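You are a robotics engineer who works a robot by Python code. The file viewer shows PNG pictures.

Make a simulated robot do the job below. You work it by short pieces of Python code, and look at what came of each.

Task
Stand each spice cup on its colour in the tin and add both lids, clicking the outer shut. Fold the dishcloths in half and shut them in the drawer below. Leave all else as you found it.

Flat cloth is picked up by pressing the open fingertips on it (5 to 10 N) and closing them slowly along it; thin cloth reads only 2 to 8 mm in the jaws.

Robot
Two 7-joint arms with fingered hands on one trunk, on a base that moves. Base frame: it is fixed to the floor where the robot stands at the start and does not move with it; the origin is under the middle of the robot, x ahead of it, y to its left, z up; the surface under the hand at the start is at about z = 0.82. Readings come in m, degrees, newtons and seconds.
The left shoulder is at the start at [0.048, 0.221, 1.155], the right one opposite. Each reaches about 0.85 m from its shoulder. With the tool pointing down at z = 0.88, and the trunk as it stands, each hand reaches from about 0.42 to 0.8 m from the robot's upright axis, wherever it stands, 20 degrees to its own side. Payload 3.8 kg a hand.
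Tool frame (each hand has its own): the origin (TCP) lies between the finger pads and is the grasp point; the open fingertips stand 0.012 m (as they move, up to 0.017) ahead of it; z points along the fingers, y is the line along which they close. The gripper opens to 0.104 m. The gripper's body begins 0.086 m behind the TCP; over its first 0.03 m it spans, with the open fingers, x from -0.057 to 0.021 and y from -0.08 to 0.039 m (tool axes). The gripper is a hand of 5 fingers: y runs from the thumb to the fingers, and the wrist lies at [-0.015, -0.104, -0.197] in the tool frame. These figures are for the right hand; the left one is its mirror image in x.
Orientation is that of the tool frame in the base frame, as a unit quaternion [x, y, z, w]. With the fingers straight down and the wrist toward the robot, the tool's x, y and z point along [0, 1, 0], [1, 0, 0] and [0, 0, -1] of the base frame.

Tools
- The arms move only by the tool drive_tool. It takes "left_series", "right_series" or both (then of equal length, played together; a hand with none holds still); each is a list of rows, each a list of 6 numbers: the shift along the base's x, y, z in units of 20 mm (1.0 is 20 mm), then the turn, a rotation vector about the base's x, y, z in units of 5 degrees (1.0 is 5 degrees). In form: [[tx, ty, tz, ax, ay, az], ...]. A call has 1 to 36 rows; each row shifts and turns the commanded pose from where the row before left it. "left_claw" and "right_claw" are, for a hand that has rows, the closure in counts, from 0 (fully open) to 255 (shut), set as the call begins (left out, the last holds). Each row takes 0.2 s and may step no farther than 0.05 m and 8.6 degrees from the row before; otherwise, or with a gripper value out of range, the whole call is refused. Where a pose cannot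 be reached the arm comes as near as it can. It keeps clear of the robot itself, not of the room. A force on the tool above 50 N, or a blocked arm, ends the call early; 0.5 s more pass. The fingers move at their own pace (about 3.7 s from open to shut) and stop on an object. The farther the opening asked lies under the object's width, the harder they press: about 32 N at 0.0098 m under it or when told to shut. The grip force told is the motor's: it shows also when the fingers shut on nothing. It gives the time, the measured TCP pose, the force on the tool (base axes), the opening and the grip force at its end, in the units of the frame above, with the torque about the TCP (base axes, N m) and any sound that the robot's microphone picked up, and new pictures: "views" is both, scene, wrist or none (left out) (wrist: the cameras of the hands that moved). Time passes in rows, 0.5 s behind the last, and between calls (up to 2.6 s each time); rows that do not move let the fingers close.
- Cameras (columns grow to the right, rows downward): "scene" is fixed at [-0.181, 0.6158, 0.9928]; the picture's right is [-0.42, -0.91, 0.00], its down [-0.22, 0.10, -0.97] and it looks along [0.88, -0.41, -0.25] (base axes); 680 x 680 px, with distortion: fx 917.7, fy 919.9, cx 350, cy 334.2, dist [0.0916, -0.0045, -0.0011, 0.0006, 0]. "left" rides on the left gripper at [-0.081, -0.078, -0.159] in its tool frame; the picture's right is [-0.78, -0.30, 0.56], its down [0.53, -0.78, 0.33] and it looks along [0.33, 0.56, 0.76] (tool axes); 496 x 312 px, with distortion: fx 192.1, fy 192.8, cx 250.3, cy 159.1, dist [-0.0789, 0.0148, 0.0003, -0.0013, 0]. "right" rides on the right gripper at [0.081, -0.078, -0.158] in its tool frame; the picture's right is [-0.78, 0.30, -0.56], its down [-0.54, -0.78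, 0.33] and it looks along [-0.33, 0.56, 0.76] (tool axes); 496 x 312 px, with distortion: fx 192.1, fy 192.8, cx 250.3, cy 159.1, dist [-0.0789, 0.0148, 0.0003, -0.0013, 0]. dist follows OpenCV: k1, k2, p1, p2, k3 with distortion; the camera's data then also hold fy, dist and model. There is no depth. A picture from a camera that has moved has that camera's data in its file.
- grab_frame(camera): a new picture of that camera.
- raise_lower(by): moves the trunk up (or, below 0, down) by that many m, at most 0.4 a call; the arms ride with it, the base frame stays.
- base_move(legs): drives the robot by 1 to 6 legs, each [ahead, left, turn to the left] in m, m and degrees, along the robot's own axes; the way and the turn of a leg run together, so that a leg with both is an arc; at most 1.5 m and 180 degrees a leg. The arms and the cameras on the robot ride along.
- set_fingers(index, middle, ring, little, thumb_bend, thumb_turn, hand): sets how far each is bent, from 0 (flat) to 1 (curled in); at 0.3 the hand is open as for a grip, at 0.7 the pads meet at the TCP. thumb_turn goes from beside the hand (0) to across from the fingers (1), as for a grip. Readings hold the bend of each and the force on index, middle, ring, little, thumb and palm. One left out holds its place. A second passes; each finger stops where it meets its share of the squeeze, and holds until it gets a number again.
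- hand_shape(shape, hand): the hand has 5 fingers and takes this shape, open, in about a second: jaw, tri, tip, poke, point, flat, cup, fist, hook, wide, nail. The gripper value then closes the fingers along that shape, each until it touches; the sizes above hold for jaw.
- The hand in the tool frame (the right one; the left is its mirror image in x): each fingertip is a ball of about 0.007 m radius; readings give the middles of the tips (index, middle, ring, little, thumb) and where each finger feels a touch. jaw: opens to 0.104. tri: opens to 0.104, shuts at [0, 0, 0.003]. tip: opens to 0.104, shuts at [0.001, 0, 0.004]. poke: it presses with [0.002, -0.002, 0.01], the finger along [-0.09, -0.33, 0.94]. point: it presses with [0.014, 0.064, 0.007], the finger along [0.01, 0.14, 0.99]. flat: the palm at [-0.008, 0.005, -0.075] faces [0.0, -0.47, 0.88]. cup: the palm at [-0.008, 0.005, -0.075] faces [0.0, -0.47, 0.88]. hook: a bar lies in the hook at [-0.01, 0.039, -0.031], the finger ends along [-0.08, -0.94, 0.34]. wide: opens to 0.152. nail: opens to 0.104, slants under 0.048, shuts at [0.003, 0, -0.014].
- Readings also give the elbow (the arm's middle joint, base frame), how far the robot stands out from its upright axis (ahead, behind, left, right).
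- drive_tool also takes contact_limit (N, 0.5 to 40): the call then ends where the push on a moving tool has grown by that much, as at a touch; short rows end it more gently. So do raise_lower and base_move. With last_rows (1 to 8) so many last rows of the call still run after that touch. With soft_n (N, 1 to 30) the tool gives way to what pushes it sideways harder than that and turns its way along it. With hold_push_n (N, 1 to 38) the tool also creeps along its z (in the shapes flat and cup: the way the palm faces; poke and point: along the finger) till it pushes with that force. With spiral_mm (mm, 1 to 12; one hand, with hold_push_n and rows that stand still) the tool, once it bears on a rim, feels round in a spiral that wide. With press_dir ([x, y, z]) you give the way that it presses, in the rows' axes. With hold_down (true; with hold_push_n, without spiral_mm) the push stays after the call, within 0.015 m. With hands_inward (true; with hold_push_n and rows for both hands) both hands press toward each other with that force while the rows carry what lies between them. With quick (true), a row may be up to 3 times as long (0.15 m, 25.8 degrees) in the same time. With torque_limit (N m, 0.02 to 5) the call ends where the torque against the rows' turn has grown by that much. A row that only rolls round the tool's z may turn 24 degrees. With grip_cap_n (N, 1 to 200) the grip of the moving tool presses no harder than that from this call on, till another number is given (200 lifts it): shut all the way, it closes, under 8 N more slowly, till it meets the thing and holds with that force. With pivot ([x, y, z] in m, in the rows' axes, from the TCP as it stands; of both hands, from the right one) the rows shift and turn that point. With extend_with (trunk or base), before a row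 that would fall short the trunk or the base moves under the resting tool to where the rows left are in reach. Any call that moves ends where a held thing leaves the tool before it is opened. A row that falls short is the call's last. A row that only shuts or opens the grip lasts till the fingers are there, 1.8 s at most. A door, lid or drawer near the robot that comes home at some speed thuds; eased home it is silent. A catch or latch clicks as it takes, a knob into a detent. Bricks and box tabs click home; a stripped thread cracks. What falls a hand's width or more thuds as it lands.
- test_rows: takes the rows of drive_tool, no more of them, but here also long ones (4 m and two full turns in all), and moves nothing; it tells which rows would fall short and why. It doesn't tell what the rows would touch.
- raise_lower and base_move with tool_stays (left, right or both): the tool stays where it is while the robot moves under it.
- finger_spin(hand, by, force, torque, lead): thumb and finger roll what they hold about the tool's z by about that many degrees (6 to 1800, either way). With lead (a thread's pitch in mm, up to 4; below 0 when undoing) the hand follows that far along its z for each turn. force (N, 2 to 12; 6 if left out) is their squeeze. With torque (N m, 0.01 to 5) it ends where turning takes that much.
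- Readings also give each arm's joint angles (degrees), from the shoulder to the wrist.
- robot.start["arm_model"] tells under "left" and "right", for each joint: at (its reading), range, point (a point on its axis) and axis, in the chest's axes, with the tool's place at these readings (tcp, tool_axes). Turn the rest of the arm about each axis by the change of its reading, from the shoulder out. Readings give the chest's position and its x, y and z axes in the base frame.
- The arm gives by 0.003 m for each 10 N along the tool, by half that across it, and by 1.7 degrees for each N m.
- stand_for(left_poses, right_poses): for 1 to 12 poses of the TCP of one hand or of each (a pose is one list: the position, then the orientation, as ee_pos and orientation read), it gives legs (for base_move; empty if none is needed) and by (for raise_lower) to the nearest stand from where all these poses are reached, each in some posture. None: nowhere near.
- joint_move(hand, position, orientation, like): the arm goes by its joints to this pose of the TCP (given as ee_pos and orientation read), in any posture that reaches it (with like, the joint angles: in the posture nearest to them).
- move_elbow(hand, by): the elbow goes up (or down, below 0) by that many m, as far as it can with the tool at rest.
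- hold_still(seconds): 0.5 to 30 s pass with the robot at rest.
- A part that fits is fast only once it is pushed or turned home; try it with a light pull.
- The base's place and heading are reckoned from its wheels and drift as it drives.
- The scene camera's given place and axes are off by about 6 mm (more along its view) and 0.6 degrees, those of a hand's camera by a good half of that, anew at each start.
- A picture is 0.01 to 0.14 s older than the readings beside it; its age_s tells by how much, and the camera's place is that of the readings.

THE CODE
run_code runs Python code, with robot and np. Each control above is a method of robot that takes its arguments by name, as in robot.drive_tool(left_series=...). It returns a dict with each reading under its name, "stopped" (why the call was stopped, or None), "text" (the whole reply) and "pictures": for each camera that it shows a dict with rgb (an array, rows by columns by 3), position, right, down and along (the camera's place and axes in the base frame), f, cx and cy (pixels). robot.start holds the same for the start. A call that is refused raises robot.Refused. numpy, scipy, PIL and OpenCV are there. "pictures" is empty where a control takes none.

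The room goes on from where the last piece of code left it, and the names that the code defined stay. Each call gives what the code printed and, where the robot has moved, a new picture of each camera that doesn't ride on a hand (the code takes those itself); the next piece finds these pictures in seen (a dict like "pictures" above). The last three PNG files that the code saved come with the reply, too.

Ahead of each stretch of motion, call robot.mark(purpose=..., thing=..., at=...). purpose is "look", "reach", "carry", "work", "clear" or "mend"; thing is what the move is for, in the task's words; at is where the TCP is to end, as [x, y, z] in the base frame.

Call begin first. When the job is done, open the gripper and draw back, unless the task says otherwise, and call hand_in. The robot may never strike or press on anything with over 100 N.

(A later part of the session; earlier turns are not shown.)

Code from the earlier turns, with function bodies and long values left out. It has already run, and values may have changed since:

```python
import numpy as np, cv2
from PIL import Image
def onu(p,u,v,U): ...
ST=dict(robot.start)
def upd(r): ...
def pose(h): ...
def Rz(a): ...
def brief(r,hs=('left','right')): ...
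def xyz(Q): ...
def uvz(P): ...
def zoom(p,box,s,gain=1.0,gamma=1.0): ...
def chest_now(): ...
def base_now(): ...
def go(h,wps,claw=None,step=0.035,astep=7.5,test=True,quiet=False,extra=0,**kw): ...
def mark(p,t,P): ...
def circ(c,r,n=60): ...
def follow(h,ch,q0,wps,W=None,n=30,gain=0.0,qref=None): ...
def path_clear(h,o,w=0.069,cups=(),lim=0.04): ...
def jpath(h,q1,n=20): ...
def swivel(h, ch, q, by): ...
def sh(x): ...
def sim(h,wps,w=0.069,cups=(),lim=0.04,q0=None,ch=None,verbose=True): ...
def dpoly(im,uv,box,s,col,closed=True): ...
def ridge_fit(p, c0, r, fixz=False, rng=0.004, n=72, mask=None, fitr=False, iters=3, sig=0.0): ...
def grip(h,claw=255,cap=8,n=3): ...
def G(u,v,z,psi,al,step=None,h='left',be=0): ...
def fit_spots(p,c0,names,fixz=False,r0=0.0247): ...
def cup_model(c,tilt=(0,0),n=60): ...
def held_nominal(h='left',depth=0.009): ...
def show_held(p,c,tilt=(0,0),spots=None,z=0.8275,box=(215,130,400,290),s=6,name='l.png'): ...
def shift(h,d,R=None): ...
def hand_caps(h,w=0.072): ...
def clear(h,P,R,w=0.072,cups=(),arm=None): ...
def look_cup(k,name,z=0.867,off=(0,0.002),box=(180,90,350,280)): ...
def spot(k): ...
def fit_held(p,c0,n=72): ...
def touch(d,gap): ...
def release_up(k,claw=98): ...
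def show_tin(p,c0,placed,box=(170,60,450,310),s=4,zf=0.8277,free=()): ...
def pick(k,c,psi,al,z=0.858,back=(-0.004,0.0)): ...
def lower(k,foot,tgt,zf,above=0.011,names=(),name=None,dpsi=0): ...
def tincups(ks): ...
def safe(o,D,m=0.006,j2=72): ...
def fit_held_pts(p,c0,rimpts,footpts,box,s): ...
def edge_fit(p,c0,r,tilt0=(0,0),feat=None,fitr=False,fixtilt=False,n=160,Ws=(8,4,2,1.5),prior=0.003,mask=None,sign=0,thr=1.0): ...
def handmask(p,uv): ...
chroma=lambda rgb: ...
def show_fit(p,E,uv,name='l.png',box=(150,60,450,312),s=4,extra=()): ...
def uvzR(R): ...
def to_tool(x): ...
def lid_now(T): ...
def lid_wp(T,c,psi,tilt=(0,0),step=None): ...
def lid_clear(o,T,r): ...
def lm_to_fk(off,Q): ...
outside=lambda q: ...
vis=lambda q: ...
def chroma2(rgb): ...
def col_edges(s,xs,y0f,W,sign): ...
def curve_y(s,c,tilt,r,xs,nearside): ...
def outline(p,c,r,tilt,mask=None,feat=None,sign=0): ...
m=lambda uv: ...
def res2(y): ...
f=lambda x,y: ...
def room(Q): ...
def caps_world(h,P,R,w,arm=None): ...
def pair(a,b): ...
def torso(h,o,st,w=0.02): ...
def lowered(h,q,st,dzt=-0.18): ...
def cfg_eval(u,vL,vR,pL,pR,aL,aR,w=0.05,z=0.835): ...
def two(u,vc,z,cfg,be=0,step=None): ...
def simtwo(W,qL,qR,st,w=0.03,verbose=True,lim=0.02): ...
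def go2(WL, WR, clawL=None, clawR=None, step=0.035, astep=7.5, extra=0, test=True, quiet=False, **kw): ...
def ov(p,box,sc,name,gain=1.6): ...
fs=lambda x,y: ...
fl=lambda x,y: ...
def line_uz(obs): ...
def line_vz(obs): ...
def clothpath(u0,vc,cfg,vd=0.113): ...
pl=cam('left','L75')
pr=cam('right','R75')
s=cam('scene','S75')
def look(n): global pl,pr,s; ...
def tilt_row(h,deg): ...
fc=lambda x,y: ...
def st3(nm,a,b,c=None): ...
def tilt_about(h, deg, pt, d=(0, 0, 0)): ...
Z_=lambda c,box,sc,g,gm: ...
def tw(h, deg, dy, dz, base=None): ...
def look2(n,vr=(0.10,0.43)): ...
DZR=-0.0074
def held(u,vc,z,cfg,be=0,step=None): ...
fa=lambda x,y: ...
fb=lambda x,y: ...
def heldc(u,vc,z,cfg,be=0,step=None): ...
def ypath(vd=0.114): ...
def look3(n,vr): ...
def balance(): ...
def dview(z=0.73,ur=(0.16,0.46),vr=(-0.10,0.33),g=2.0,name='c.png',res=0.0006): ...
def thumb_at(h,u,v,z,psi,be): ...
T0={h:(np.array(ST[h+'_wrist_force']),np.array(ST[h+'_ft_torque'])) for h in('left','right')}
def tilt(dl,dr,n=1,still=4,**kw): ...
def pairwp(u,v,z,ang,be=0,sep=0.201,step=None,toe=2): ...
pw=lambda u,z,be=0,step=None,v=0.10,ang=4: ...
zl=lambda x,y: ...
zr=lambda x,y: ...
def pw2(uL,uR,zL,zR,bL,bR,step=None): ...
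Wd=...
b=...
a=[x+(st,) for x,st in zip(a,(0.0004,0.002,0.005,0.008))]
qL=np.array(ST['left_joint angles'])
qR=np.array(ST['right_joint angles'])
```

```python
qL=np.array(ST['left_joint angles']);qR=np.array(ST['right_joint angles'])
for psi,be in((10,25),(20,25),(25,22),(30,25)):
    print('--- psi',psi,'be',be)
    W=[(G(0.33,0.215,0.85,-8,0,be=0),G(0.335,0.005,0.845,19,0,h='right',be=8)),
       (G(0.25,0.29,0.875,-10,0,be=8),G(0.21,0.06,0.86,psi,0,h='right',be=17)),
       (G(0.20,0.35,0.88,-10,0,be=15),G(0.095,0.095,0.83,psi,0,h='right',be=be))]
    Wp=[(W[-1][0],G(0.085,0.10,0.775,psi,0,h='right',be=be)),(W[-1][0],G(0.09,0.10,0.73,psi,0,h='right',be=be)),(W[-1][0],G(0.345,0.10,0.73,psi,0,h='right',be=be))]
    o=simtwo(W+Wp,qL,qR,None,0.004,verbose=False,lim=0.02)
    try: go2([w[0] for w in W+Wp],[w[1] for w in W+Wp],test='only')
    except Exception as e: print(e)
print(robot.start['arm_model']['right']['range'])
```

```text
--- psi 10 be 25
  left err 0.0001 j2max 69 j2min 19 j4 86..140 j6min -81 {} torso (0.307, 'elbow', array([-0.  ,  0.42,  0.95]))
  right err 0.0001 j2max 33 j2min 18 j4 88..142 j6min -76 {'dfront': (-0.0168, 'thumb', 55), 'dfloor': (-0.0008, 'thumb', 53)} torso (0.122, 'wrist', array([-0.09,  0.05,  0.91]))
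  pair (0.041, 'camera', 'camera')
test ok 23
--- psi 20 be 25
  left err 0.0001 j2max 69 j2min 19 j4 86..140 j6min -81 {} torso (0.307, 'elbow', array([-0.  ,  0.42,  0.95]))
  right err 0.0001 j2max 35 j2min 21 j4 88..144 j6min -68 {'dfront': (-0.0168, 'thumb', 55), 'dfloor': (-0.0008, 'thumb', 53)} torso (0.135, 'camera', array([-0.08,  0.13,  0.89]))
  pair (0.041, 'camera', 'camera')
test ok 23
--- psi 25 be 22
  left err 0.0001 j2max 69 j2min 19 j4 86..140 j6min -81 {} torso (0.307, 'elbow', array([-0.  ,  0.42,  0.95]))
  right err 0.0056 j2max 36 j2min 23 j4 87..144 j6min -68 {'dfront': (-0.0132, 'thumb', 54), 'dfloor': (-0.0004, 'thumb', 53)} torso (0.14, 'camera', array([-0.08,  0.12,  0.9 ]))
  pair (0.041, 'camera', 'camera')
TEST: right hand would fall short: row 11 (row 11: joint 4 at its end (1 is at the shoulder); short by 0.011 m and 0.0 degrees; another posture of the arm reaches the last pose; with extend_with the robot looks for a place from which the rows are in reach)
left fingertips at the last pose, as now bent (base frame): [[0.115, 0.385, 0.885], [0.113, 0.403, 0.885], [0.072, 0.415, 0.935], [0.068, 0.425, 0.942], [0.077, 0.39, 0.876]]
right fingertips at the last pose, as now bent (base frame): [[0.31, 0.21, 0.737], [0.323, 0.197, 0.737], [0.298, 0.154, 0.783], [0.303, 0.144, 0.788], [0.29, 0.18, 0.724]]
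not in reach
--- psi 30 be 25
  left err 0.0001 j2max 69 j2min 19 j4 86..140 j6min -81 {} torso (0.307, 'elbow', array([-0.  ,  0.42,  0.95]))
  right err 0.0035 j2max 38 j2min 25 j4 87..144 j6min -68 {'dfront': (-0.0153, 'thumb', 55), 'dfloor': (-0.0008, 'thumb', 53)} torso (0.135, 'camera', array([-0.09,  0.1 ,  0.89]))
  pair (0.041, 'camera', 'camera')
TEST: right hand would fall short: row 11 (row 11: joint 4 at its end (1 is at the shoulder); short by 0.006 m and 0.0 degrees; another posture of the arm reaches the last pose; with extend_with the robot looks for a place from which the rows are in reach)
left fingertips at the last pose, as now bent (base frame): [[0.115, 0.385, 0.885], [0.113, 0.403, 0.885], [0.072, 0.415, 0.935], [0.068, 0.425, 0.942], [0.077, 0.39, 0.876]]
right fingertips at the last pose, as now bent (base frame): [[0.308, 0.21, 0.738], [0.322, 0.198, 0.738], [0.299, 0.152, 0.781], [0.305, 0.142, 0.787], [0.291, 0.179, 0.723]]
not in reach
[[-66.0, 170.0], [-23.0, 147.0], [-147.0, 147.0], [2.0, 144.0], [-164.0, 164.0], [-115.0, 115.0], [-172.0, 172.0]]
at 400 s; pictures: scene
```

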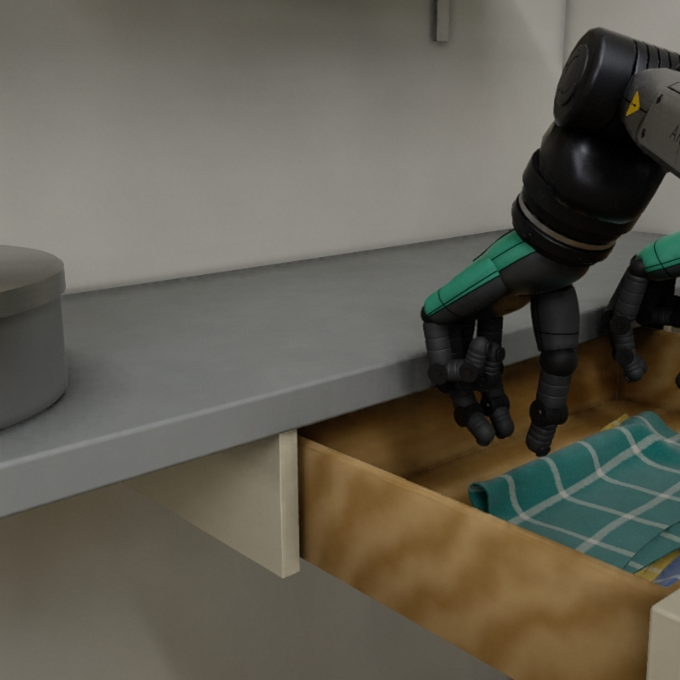

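```python
psi,be=10,18
W=[(G(0.335,0.21,0.85,-8,0,be=0),G(0.335,0.005,0.845,17,0,h='right',be=8)),
   (G(0.315,0.26,0.89,-10,0,be=5),G(0.21,0.06,0.85,psi,0,h='right',be=13)),
   (G(0.30,0.29,0.905,-10,0,be=8),G(0.105,0.095,0.825,psi,0,h='right',be=be))]
Wp=[(W[-1][0],G(0.085,0.10,0.785,psi,0,h='right',be=be)),(W[-1][0],G(0.088,0.10,0.73,psi,0,h='right',be=be)),(W[-1][0],G(0.345,0.10,0.73,psi,0,h='right',be=24))]
o=simtwo(W+Wp[:2],qL,qR,None,0.02,verbose=False,lim=0.025)
o=simtwo(W+Wp,qL,qR,None,0.02,verbose=False,lim=0.025)
go2([w[0] for w in W+Wp],[w[1] for w in W+Wp],test='only')
```

```text
left err 0.0001 j2max 41 j2min 19 j4 86..118 j6min -81 {} torso (0.307, 'elbow', array([-0.  ,  0.42,  0.95]))
  right err 0.0001 j2max 33 j2min 25 j4 90..141 j6min -79 {'counter': (0.0216, 'ring', 0)} torso (0.137, 'wrist', array([-0.07,  0.06,  0.94]))
  pair (0.04, 'camera', 'camera')
  left err 0.0001 j2max 41 j2min 19 j4 86..118 j6min -81 {} torso (0.307, 'elbow', array([-0.  ,  0.42,  0.95]))
  right err 0.0001 j2max 33 j2min 18 j4 88..141 j6min -79 {'counter': (0.0216, 'ring', 0), 'dfront': (-0.0156, 'thumb', 55), 'dfloor': (-0.0039, 'thumb', 59)} torso (0.137, 'wrist', array([-0.07,  0.06,  0.94]))
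  pair (0.04, 'camera', 'camera')
test ok 23
at 400 s; pictures: scene
```

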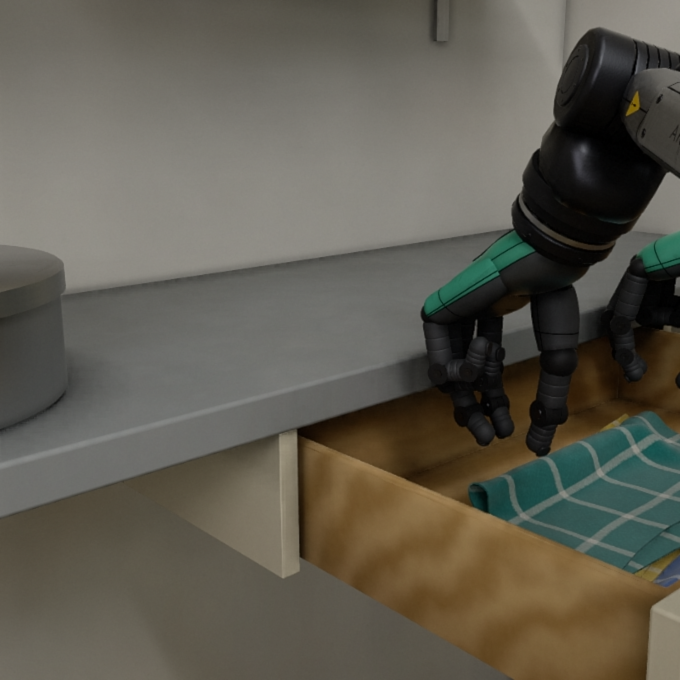

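```python
mark('reach','drawer handle',W[-1][1][0])
r=go2([w[0] for w in W],[w[1] for w in W],clawL=60,clawR=238,step=0.028)
look(130)
Image.fromarray(np.hstack([zoom(pl,(0,0,496,312),2,2.0,0.8)])).save('a.png');Image.fromarray(zoom(pr,(0,0,496,312),2,2.0,0.8)).save('b.png')
dview(z=0.727,ur=(0.08,0.46))
```

```text
t 402.9 stopped None
left [0.2078, 0.3615, 0.9089] [0.668, 0.742, 0.049, 0.045] F [0.3, 0.0, -0.1] T [0.0, 0.0, -0.01] w 0.0813 gf 0.0 ff [0.0, 0.1, 0.0, 0.1, 0.1, 0.0] j [38.0, 41.1, -30.9, 117.4, 30.8, -77.6, 32.8] elb [-0.2001, 0.4921, 0.9672]
right [0.0731, 0.1204, 0.8291] [0.522, 0.838, 0.132, 0.084] F [-0.7, -0.1, 0.2] T [-0.03, -0.04, -0.03] w 0.0083 gf 0.1 ff [0.1, 0.0, 0.0, 0.0, 0.0, 0.0] j [1.8, 30.6, -52.2, 140.9, -28.0, -75.6, 49.3] elb [-0.1349, -0.2709, 0.8889]
left joints allow a turn about the tool's z of: [200.0, -60.0] | right joints allow a turn about the tool's z of: [50.0, -320.0] | stops so far: 1
left uvz [0.2994 0.2902 0.9089] elbow [-0.0567  0.5282  0.9672] err [-0.0587  0.122  -0.0611]
right uvz [0.1035 0.0956 0.8291] elbow [-0.2043 -0.2232  0.8889] err [-0.3277  0.8015  0.2958]
at 403 s; pictures: scene, a.png, b.png, c.png
```

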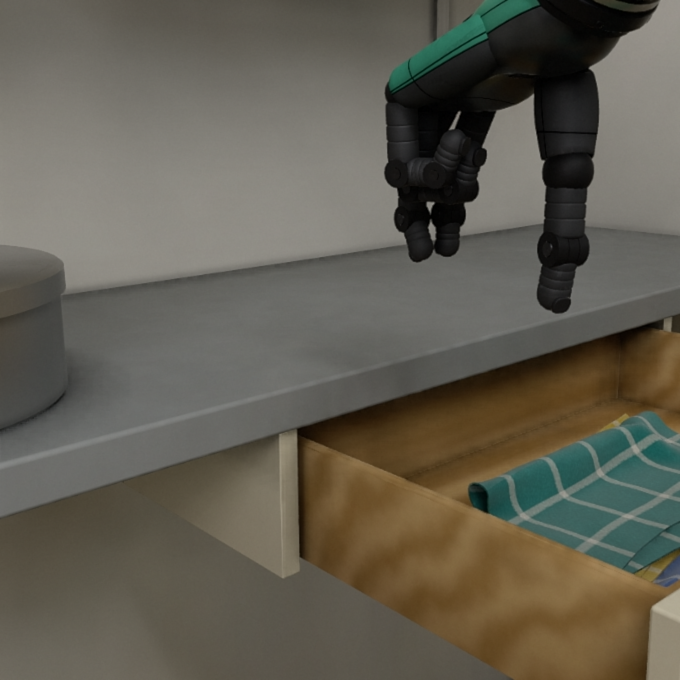

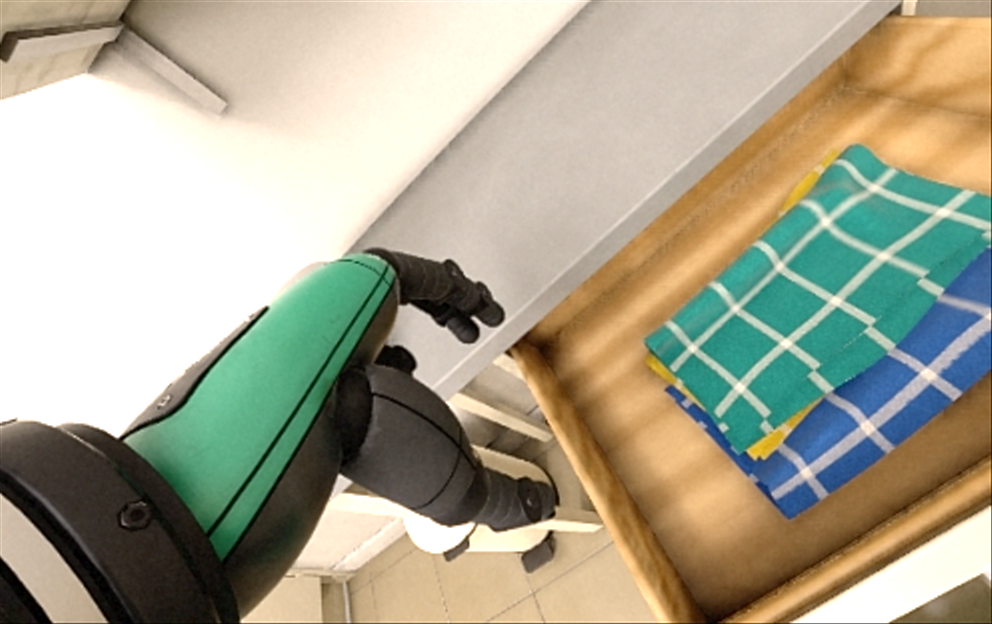

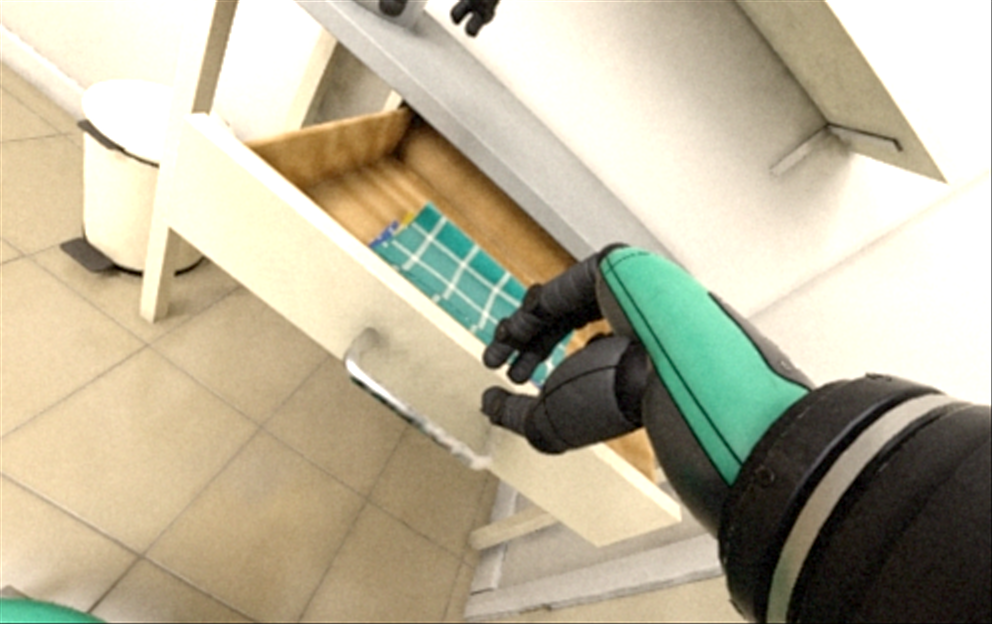

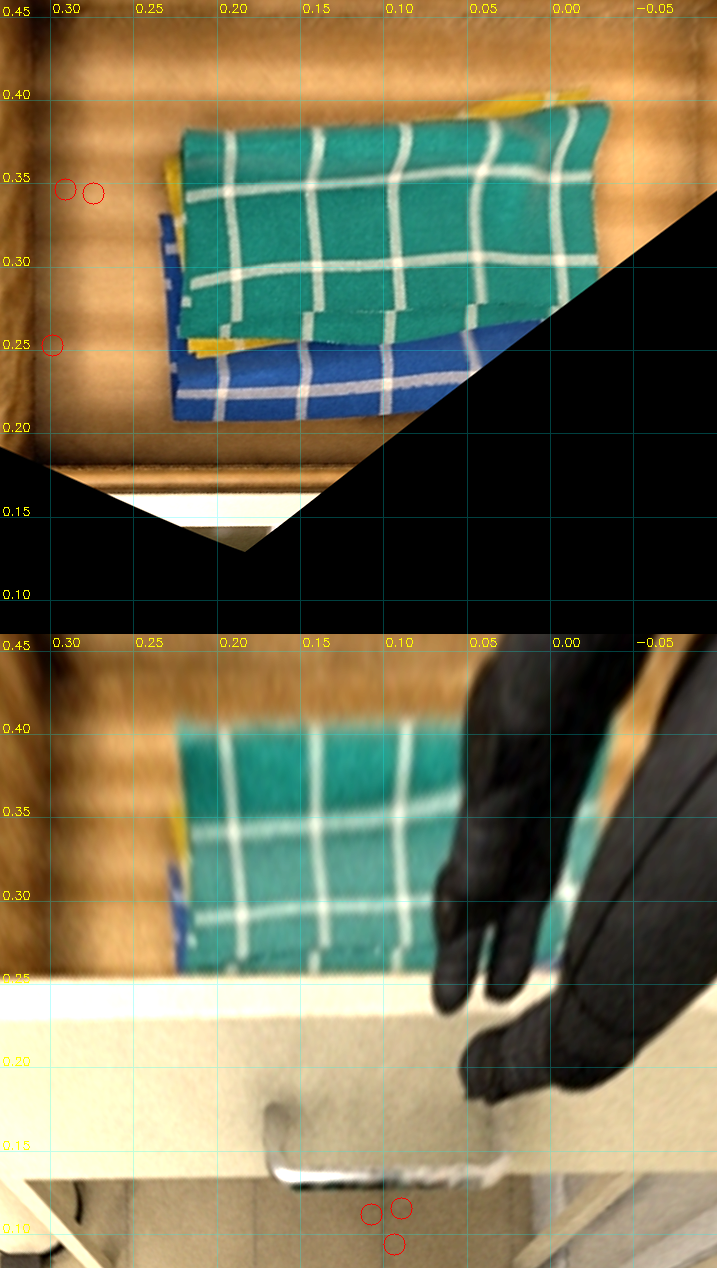

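```python
for nm,x,y,U in(('post L base',372,337,0.153),('bar L',355,372,0.122),('bar mid',415,420,0.122),('bar R',478,462,0.122),('face top L',192,115,0.153),('face bottom L',172,228,0.153),('face bottom R',598,545,0.153),('face top R',680,520,0.153)):
    print(nm,uvz(onu(pr,x/2,y/2,U)))
```

```text
post L base [0.153  0.1625 0.7388]
bar L [0.122  0.1554 0.7351]
bar mid [0.122  0.1012 0.7331]
bar R [0.122  0.0449 0.738 ]
face top L [0.153  0.3334 0.7912]
face bottom L [0.153  0.3312 0.692 ]
face bottom R [ 0.153  -0.1255  0.702 ]
face top R [ 0.153  -0.1255  0.7925]
at 403 s; pictures: none, as the robot has not moved
```

```python
g=lambda u,z,st:G(u,0.10,z,psi,0,step=st,h='right',be=18)
wps=[g(0.084,0.785,0.022),g(0.080,0.745,0.02),g(0.082,0.721,0.012),g(0.10,0.721,0.005),g(0.115,0.721,0.008),g(0.285,0.721,0.015),g(0.305,0.721,0.01),g(0.317,0.721,0.006)]
qR=np.array(ST['right_joint angles'])
o,D=sim('right',wps[:3],w=0.008,q0=qR,ch=chest_now(),lim=0.03,verbose=False);print(D,torso('right',o,base_now()))
mark('reach','drawer handle',wps[2][0])
r=go('right',wps[:3])
T0['right']=(np.array(r['right_wrist_force']),np.array(r['right_ft_torque']))
if r['stopped'] is None and np.linalg.norm(np.array(r['right_wrist_force']))<3:
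    mark('work','drawer',wps[-1][0])
    r=go('right',wps[3:]);print(r.get('heard'),r['right_finger forces'])
look(131)
Image.fromarray(zoom(pl,(0,0,496,312),2,2.0,0.8)).save('a.png');Image.fromarray(zoom(pr,(0,0,496,312),2,1.5,0.9)).save('b.png')
```

```text
{} (0.133, 'wrist', array([-0.08,  0.06,  0.9 ]))
t 405.0 stopped None
right [0.0498, 0.1179, 0.7249] [0.522, 0.838, 0.136, 0.084] F [-0.7, 0.0, -0.1] T [-0.01, -0.07, -0.04] w 0.0083 gf 0.0 ff [0.0, 0.1, 0.0, 0.1, 0.0, 0.0] j [-4.5, 32.9, -56.1, 126.3, -40.9, -60.8, 64.2] elb [-0.16, -0.2879, 0.897]
right joints allow a turn about the tool's z of: [50.0, -320.0] | stops so far: 1
uvz [0.0804 0.0996 0.7249] elbow [-0.2332 -0.2326  0.897 ] err [-0.3488 -0.2866  0.0958]
t 409.9 stopped None
right [0.2727, 0.1829, 0.7234] [0.522, 0.838, 0.132, 0.084] F [-9.1, -3.0, -0.8] T [0.08, -0.22, -0.03] w 0.0088 gf 0.0 ff [0.1, 8.0, 0.0, 0.0, 0.0, 0.0] j [27.7, 19.2, -48.4, 92.6, -11.4, -50.2, 49.8] elb [-0.03, -0.185, 0.8929]
right joints allow a turn about the tool's z of: [70.0, -60.0] | stops so far: 1
uvz [0.3126 0.1006 0.7234] elbow [-0.0798 -0.1696  0.8929] err [-3.3453 -0.0614 -1.4042]
None [0.1, 8.0, 0.0, 0.0, 0.0, 0.0]
at 410 s; pictures: scene, a.png, b.png
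```

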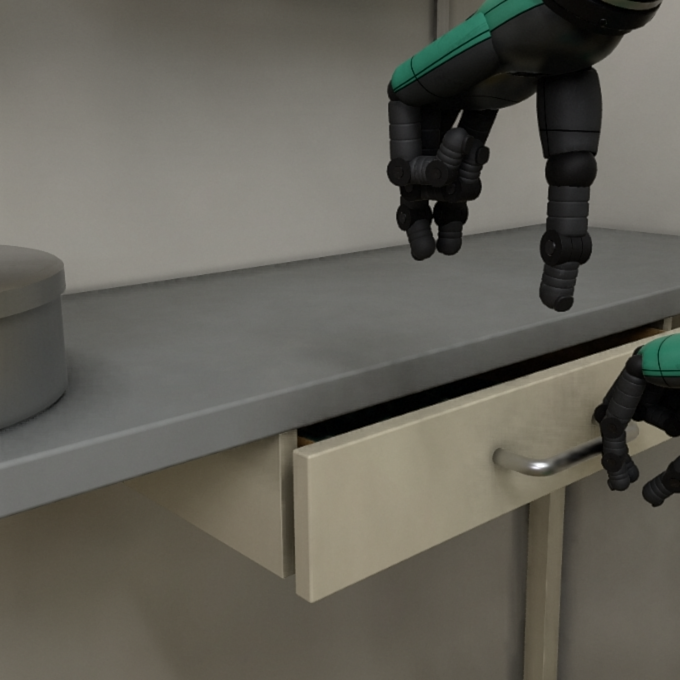

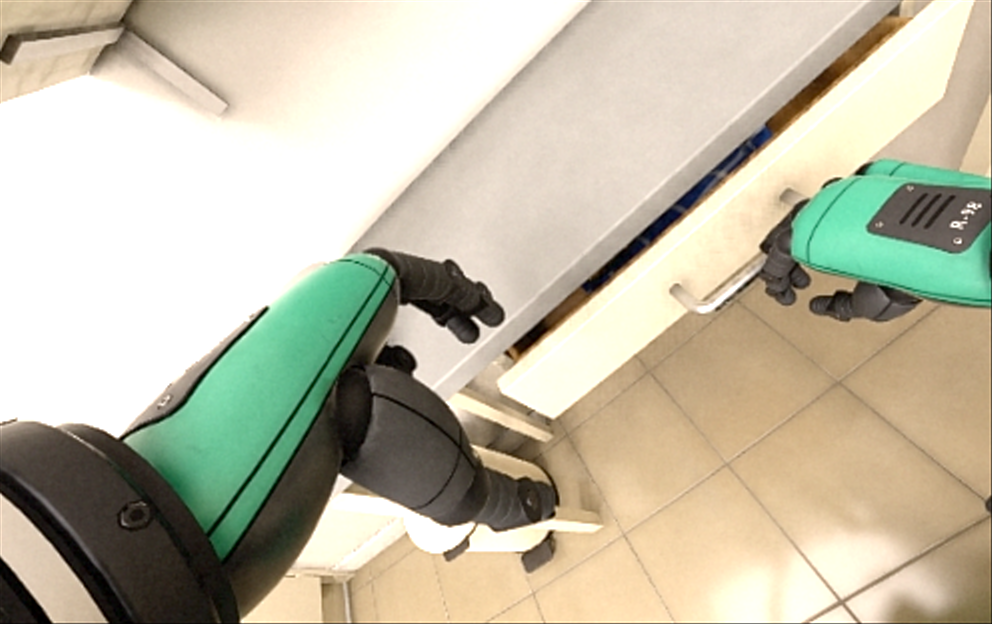

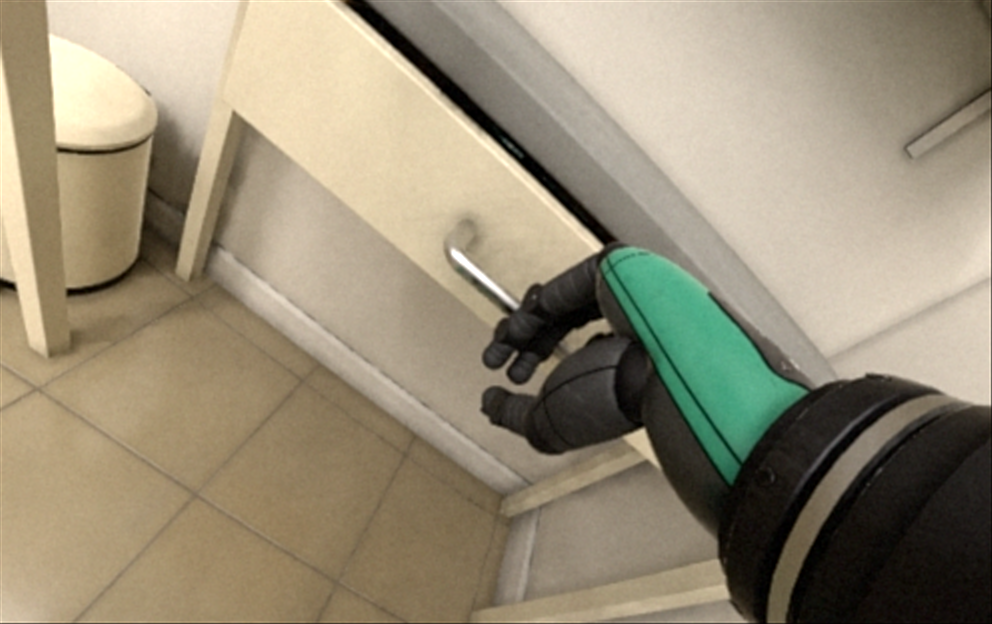

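```python
d=xyz(np.array([0.0025,0,0]))/0.02
mark('work','drawer',pose('right')[0]+xyz(np.array([0.022,0,0])))
r=upd(robot.drive_tool(right_series=[list(d)+[0,0,0]]*14,contact_limit=6))
brief(r,('right',));print(uvz(r['right_ee_pos']),r.get('heard'),r['right_finger forces'])
look(132)
Image.fromarray(zoom(pl,(0,0,496,312),2,1.7,0.9)).save('a.png');Image.fromarray(zoom(pr,(0,0,496,312),2,1.5,0.9)).save('b.png')
```

```text
t 412.3 stopped stopped in row 10 (right hand): the force on the tool changed by as much as was asked; the commanded pose now lies on the row's line, as far along as the tool got
right [0.2878, 0.1876, 0.7234] [0.523, 0.838, 0.133, 0.085] F [-10.0, -5.3, 0.1] T [0.12, -0.19, -0.08] w 0.0085 gf 0.2 ff [0.0, 10.3, 0.1, 0.0, 0.1, 0.0] j [29.7, 17.6, -48.0, 89.0, -10.6, -48.9, 48.9] elb [-0.022, -0.175, 0.896]
right joints allow a turn about the tool's z of: [70.0, -140.0] | heard: thud | stops so far: 1 | stopped in row 10 (right hand): the force on the tool changed by as much as was asked; the commanded pose now lies on the row's line, as far along as the tool got
[0.3284 0.101  0.7234] thud [0.0, 10.3, 0.1, 0.0, 0.1, 0.0]
at 412 s; pictures: scene, a.png, b.png
```

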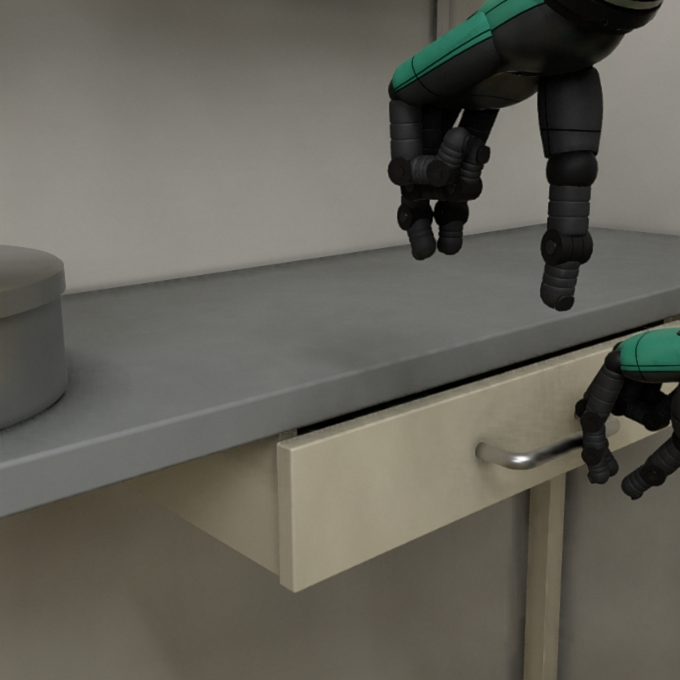

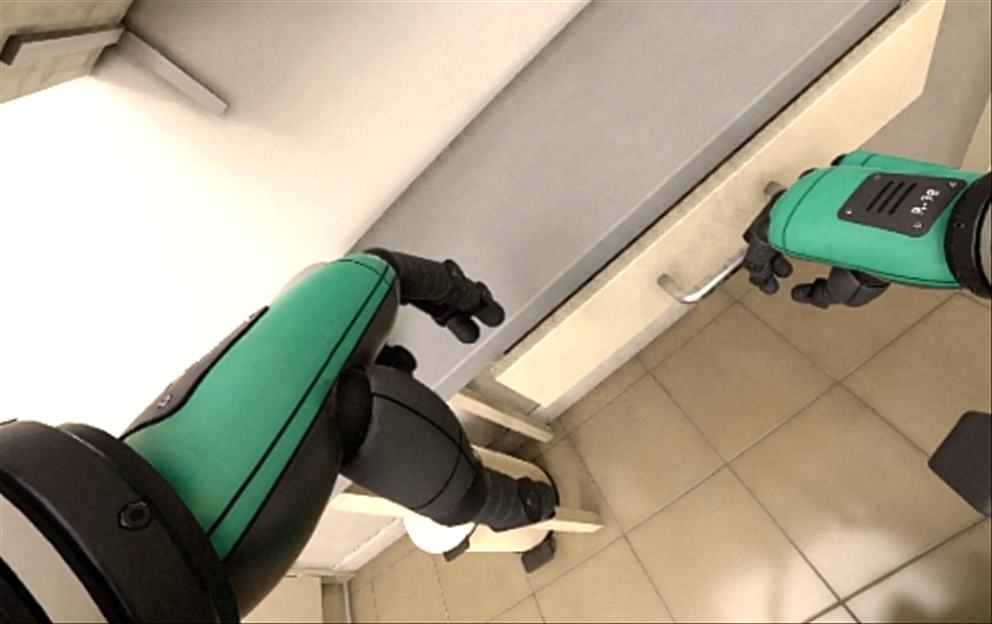

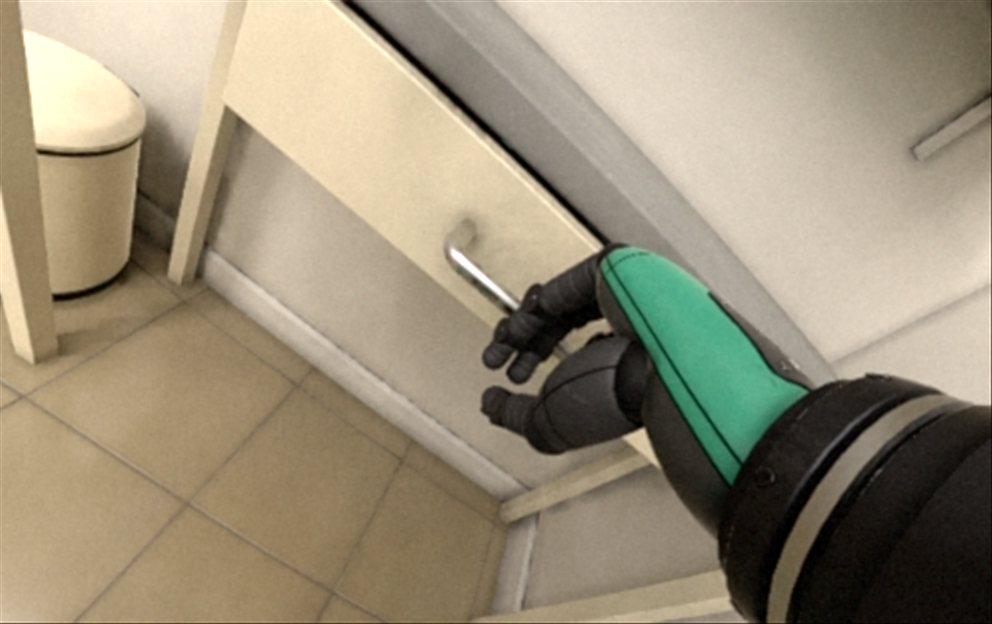

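```python
wps=[G(0.30,0.10,0.722,psi,0,step=0.012,h='right',be=18),G(0.25,0.05,0.76,12,0,step=0.025,h='right',be=18),G(0.21,-0.04,0.84,12,0,step=0.03,h='right',be=15)]
o,D=sim('right',wps,w=0.104,q0=np.array(ST['right_joint angles']),ch=chest_now(),lim=0.03,verbose=False)
print({k:v for k,v in D.items() if not k.startswith('d')},torso('right',o,base_now()))
mark('clear','drawer',wps[-1][0])
r=go('right',wps[:1],quiet=True)
r=go('right',wps[1:],claw=0,extra=6)
look(133)
s0=robot.start['pictures']['scene']
Image.fromarray(np.hstack([zoom(s0,(0,200,680,640),1,1.8,0.85),zoom(s,(0,200,680,640),1,1.8,0.85)])).save('a.png')
Image.fromarray(np.hstack([zoom(s0,(250,400,340,610),4,1.8,0.85),zoom(s,(250,400,340,610),4,1.8,0.85)])).save('b.png')
Image.fromarray(np.hstack([zoom(pl,(0,0,496,312),1,1.5,0.9),zoom(pr,(0,0,496,312),1,1.5,0.9)])).save('c.png')
```

```text
{} (0.262, 'elbow', array([-0.07, -0.16,  0.9 ]))
t 416.4 stopped None
right [0.211, 0.0192, 0.8432] [0.511, 0.85, 0.11, 0.066] F [-0.7, -0.4, -0.2] T [0.04, -0.08, -0.01] w 0.0973 gf 0.0 ff [0.0, 0.0, 0.0, 0.1, 0.1, 0.1] j [12.4, 56.7, -30.4, 134.5, 13.9, -59.2, 48.2] elb [-0.0581, -0.36, 0.9828]
right joints allow a turn about the tool's z of: [100.0, -230.0] | stops so far: 1
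uvz [ 0.2081 -0.0397  0.8432] elbow [-0.1551 -0.33    0.9828] err [-0.9764  0.2527 -0.6637]
at 416 s; pictures: scene, a.png, b.png, c.png
```

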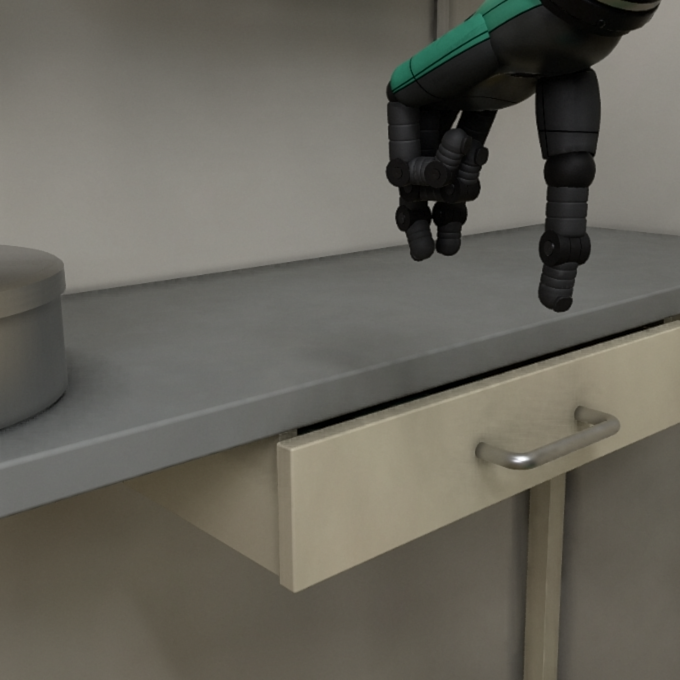

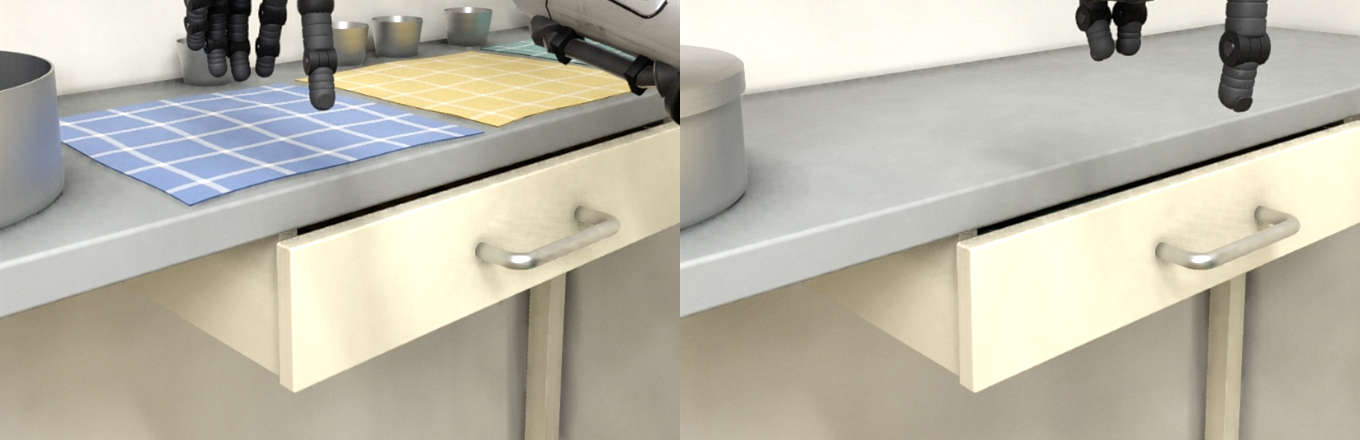

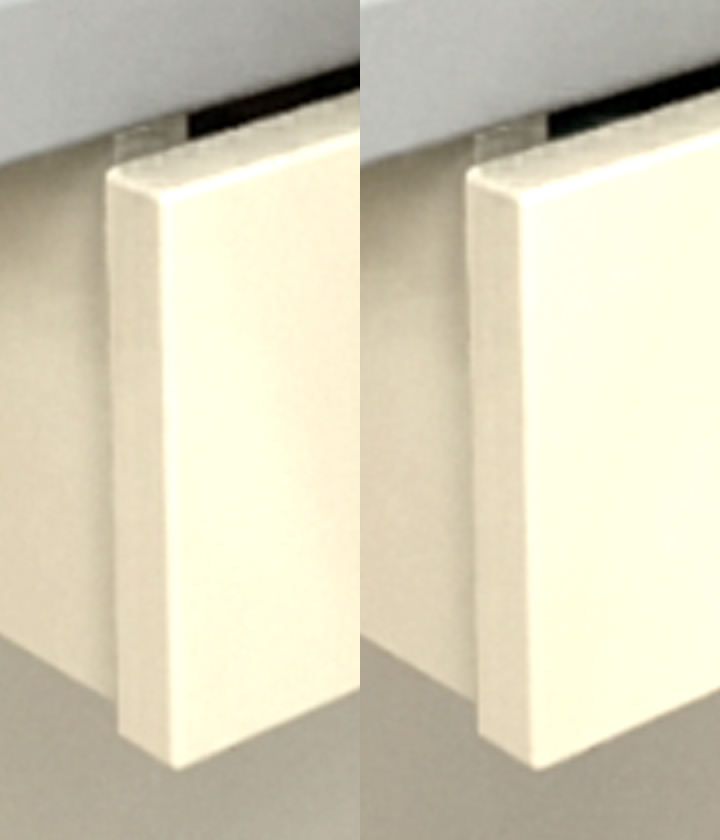

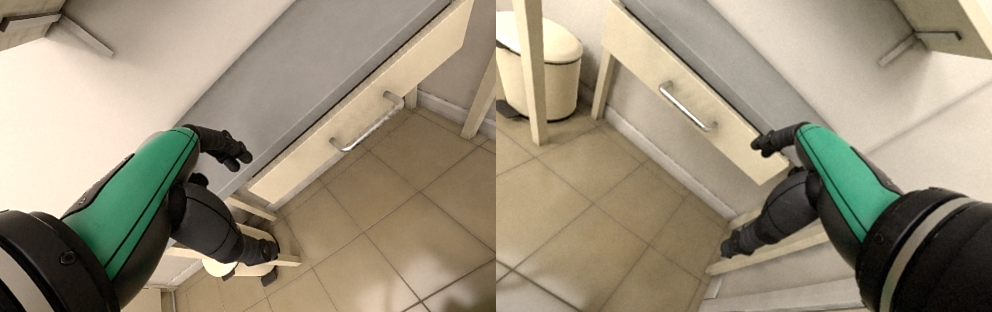

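Request:
hand_in()

```text
Handed in.
```

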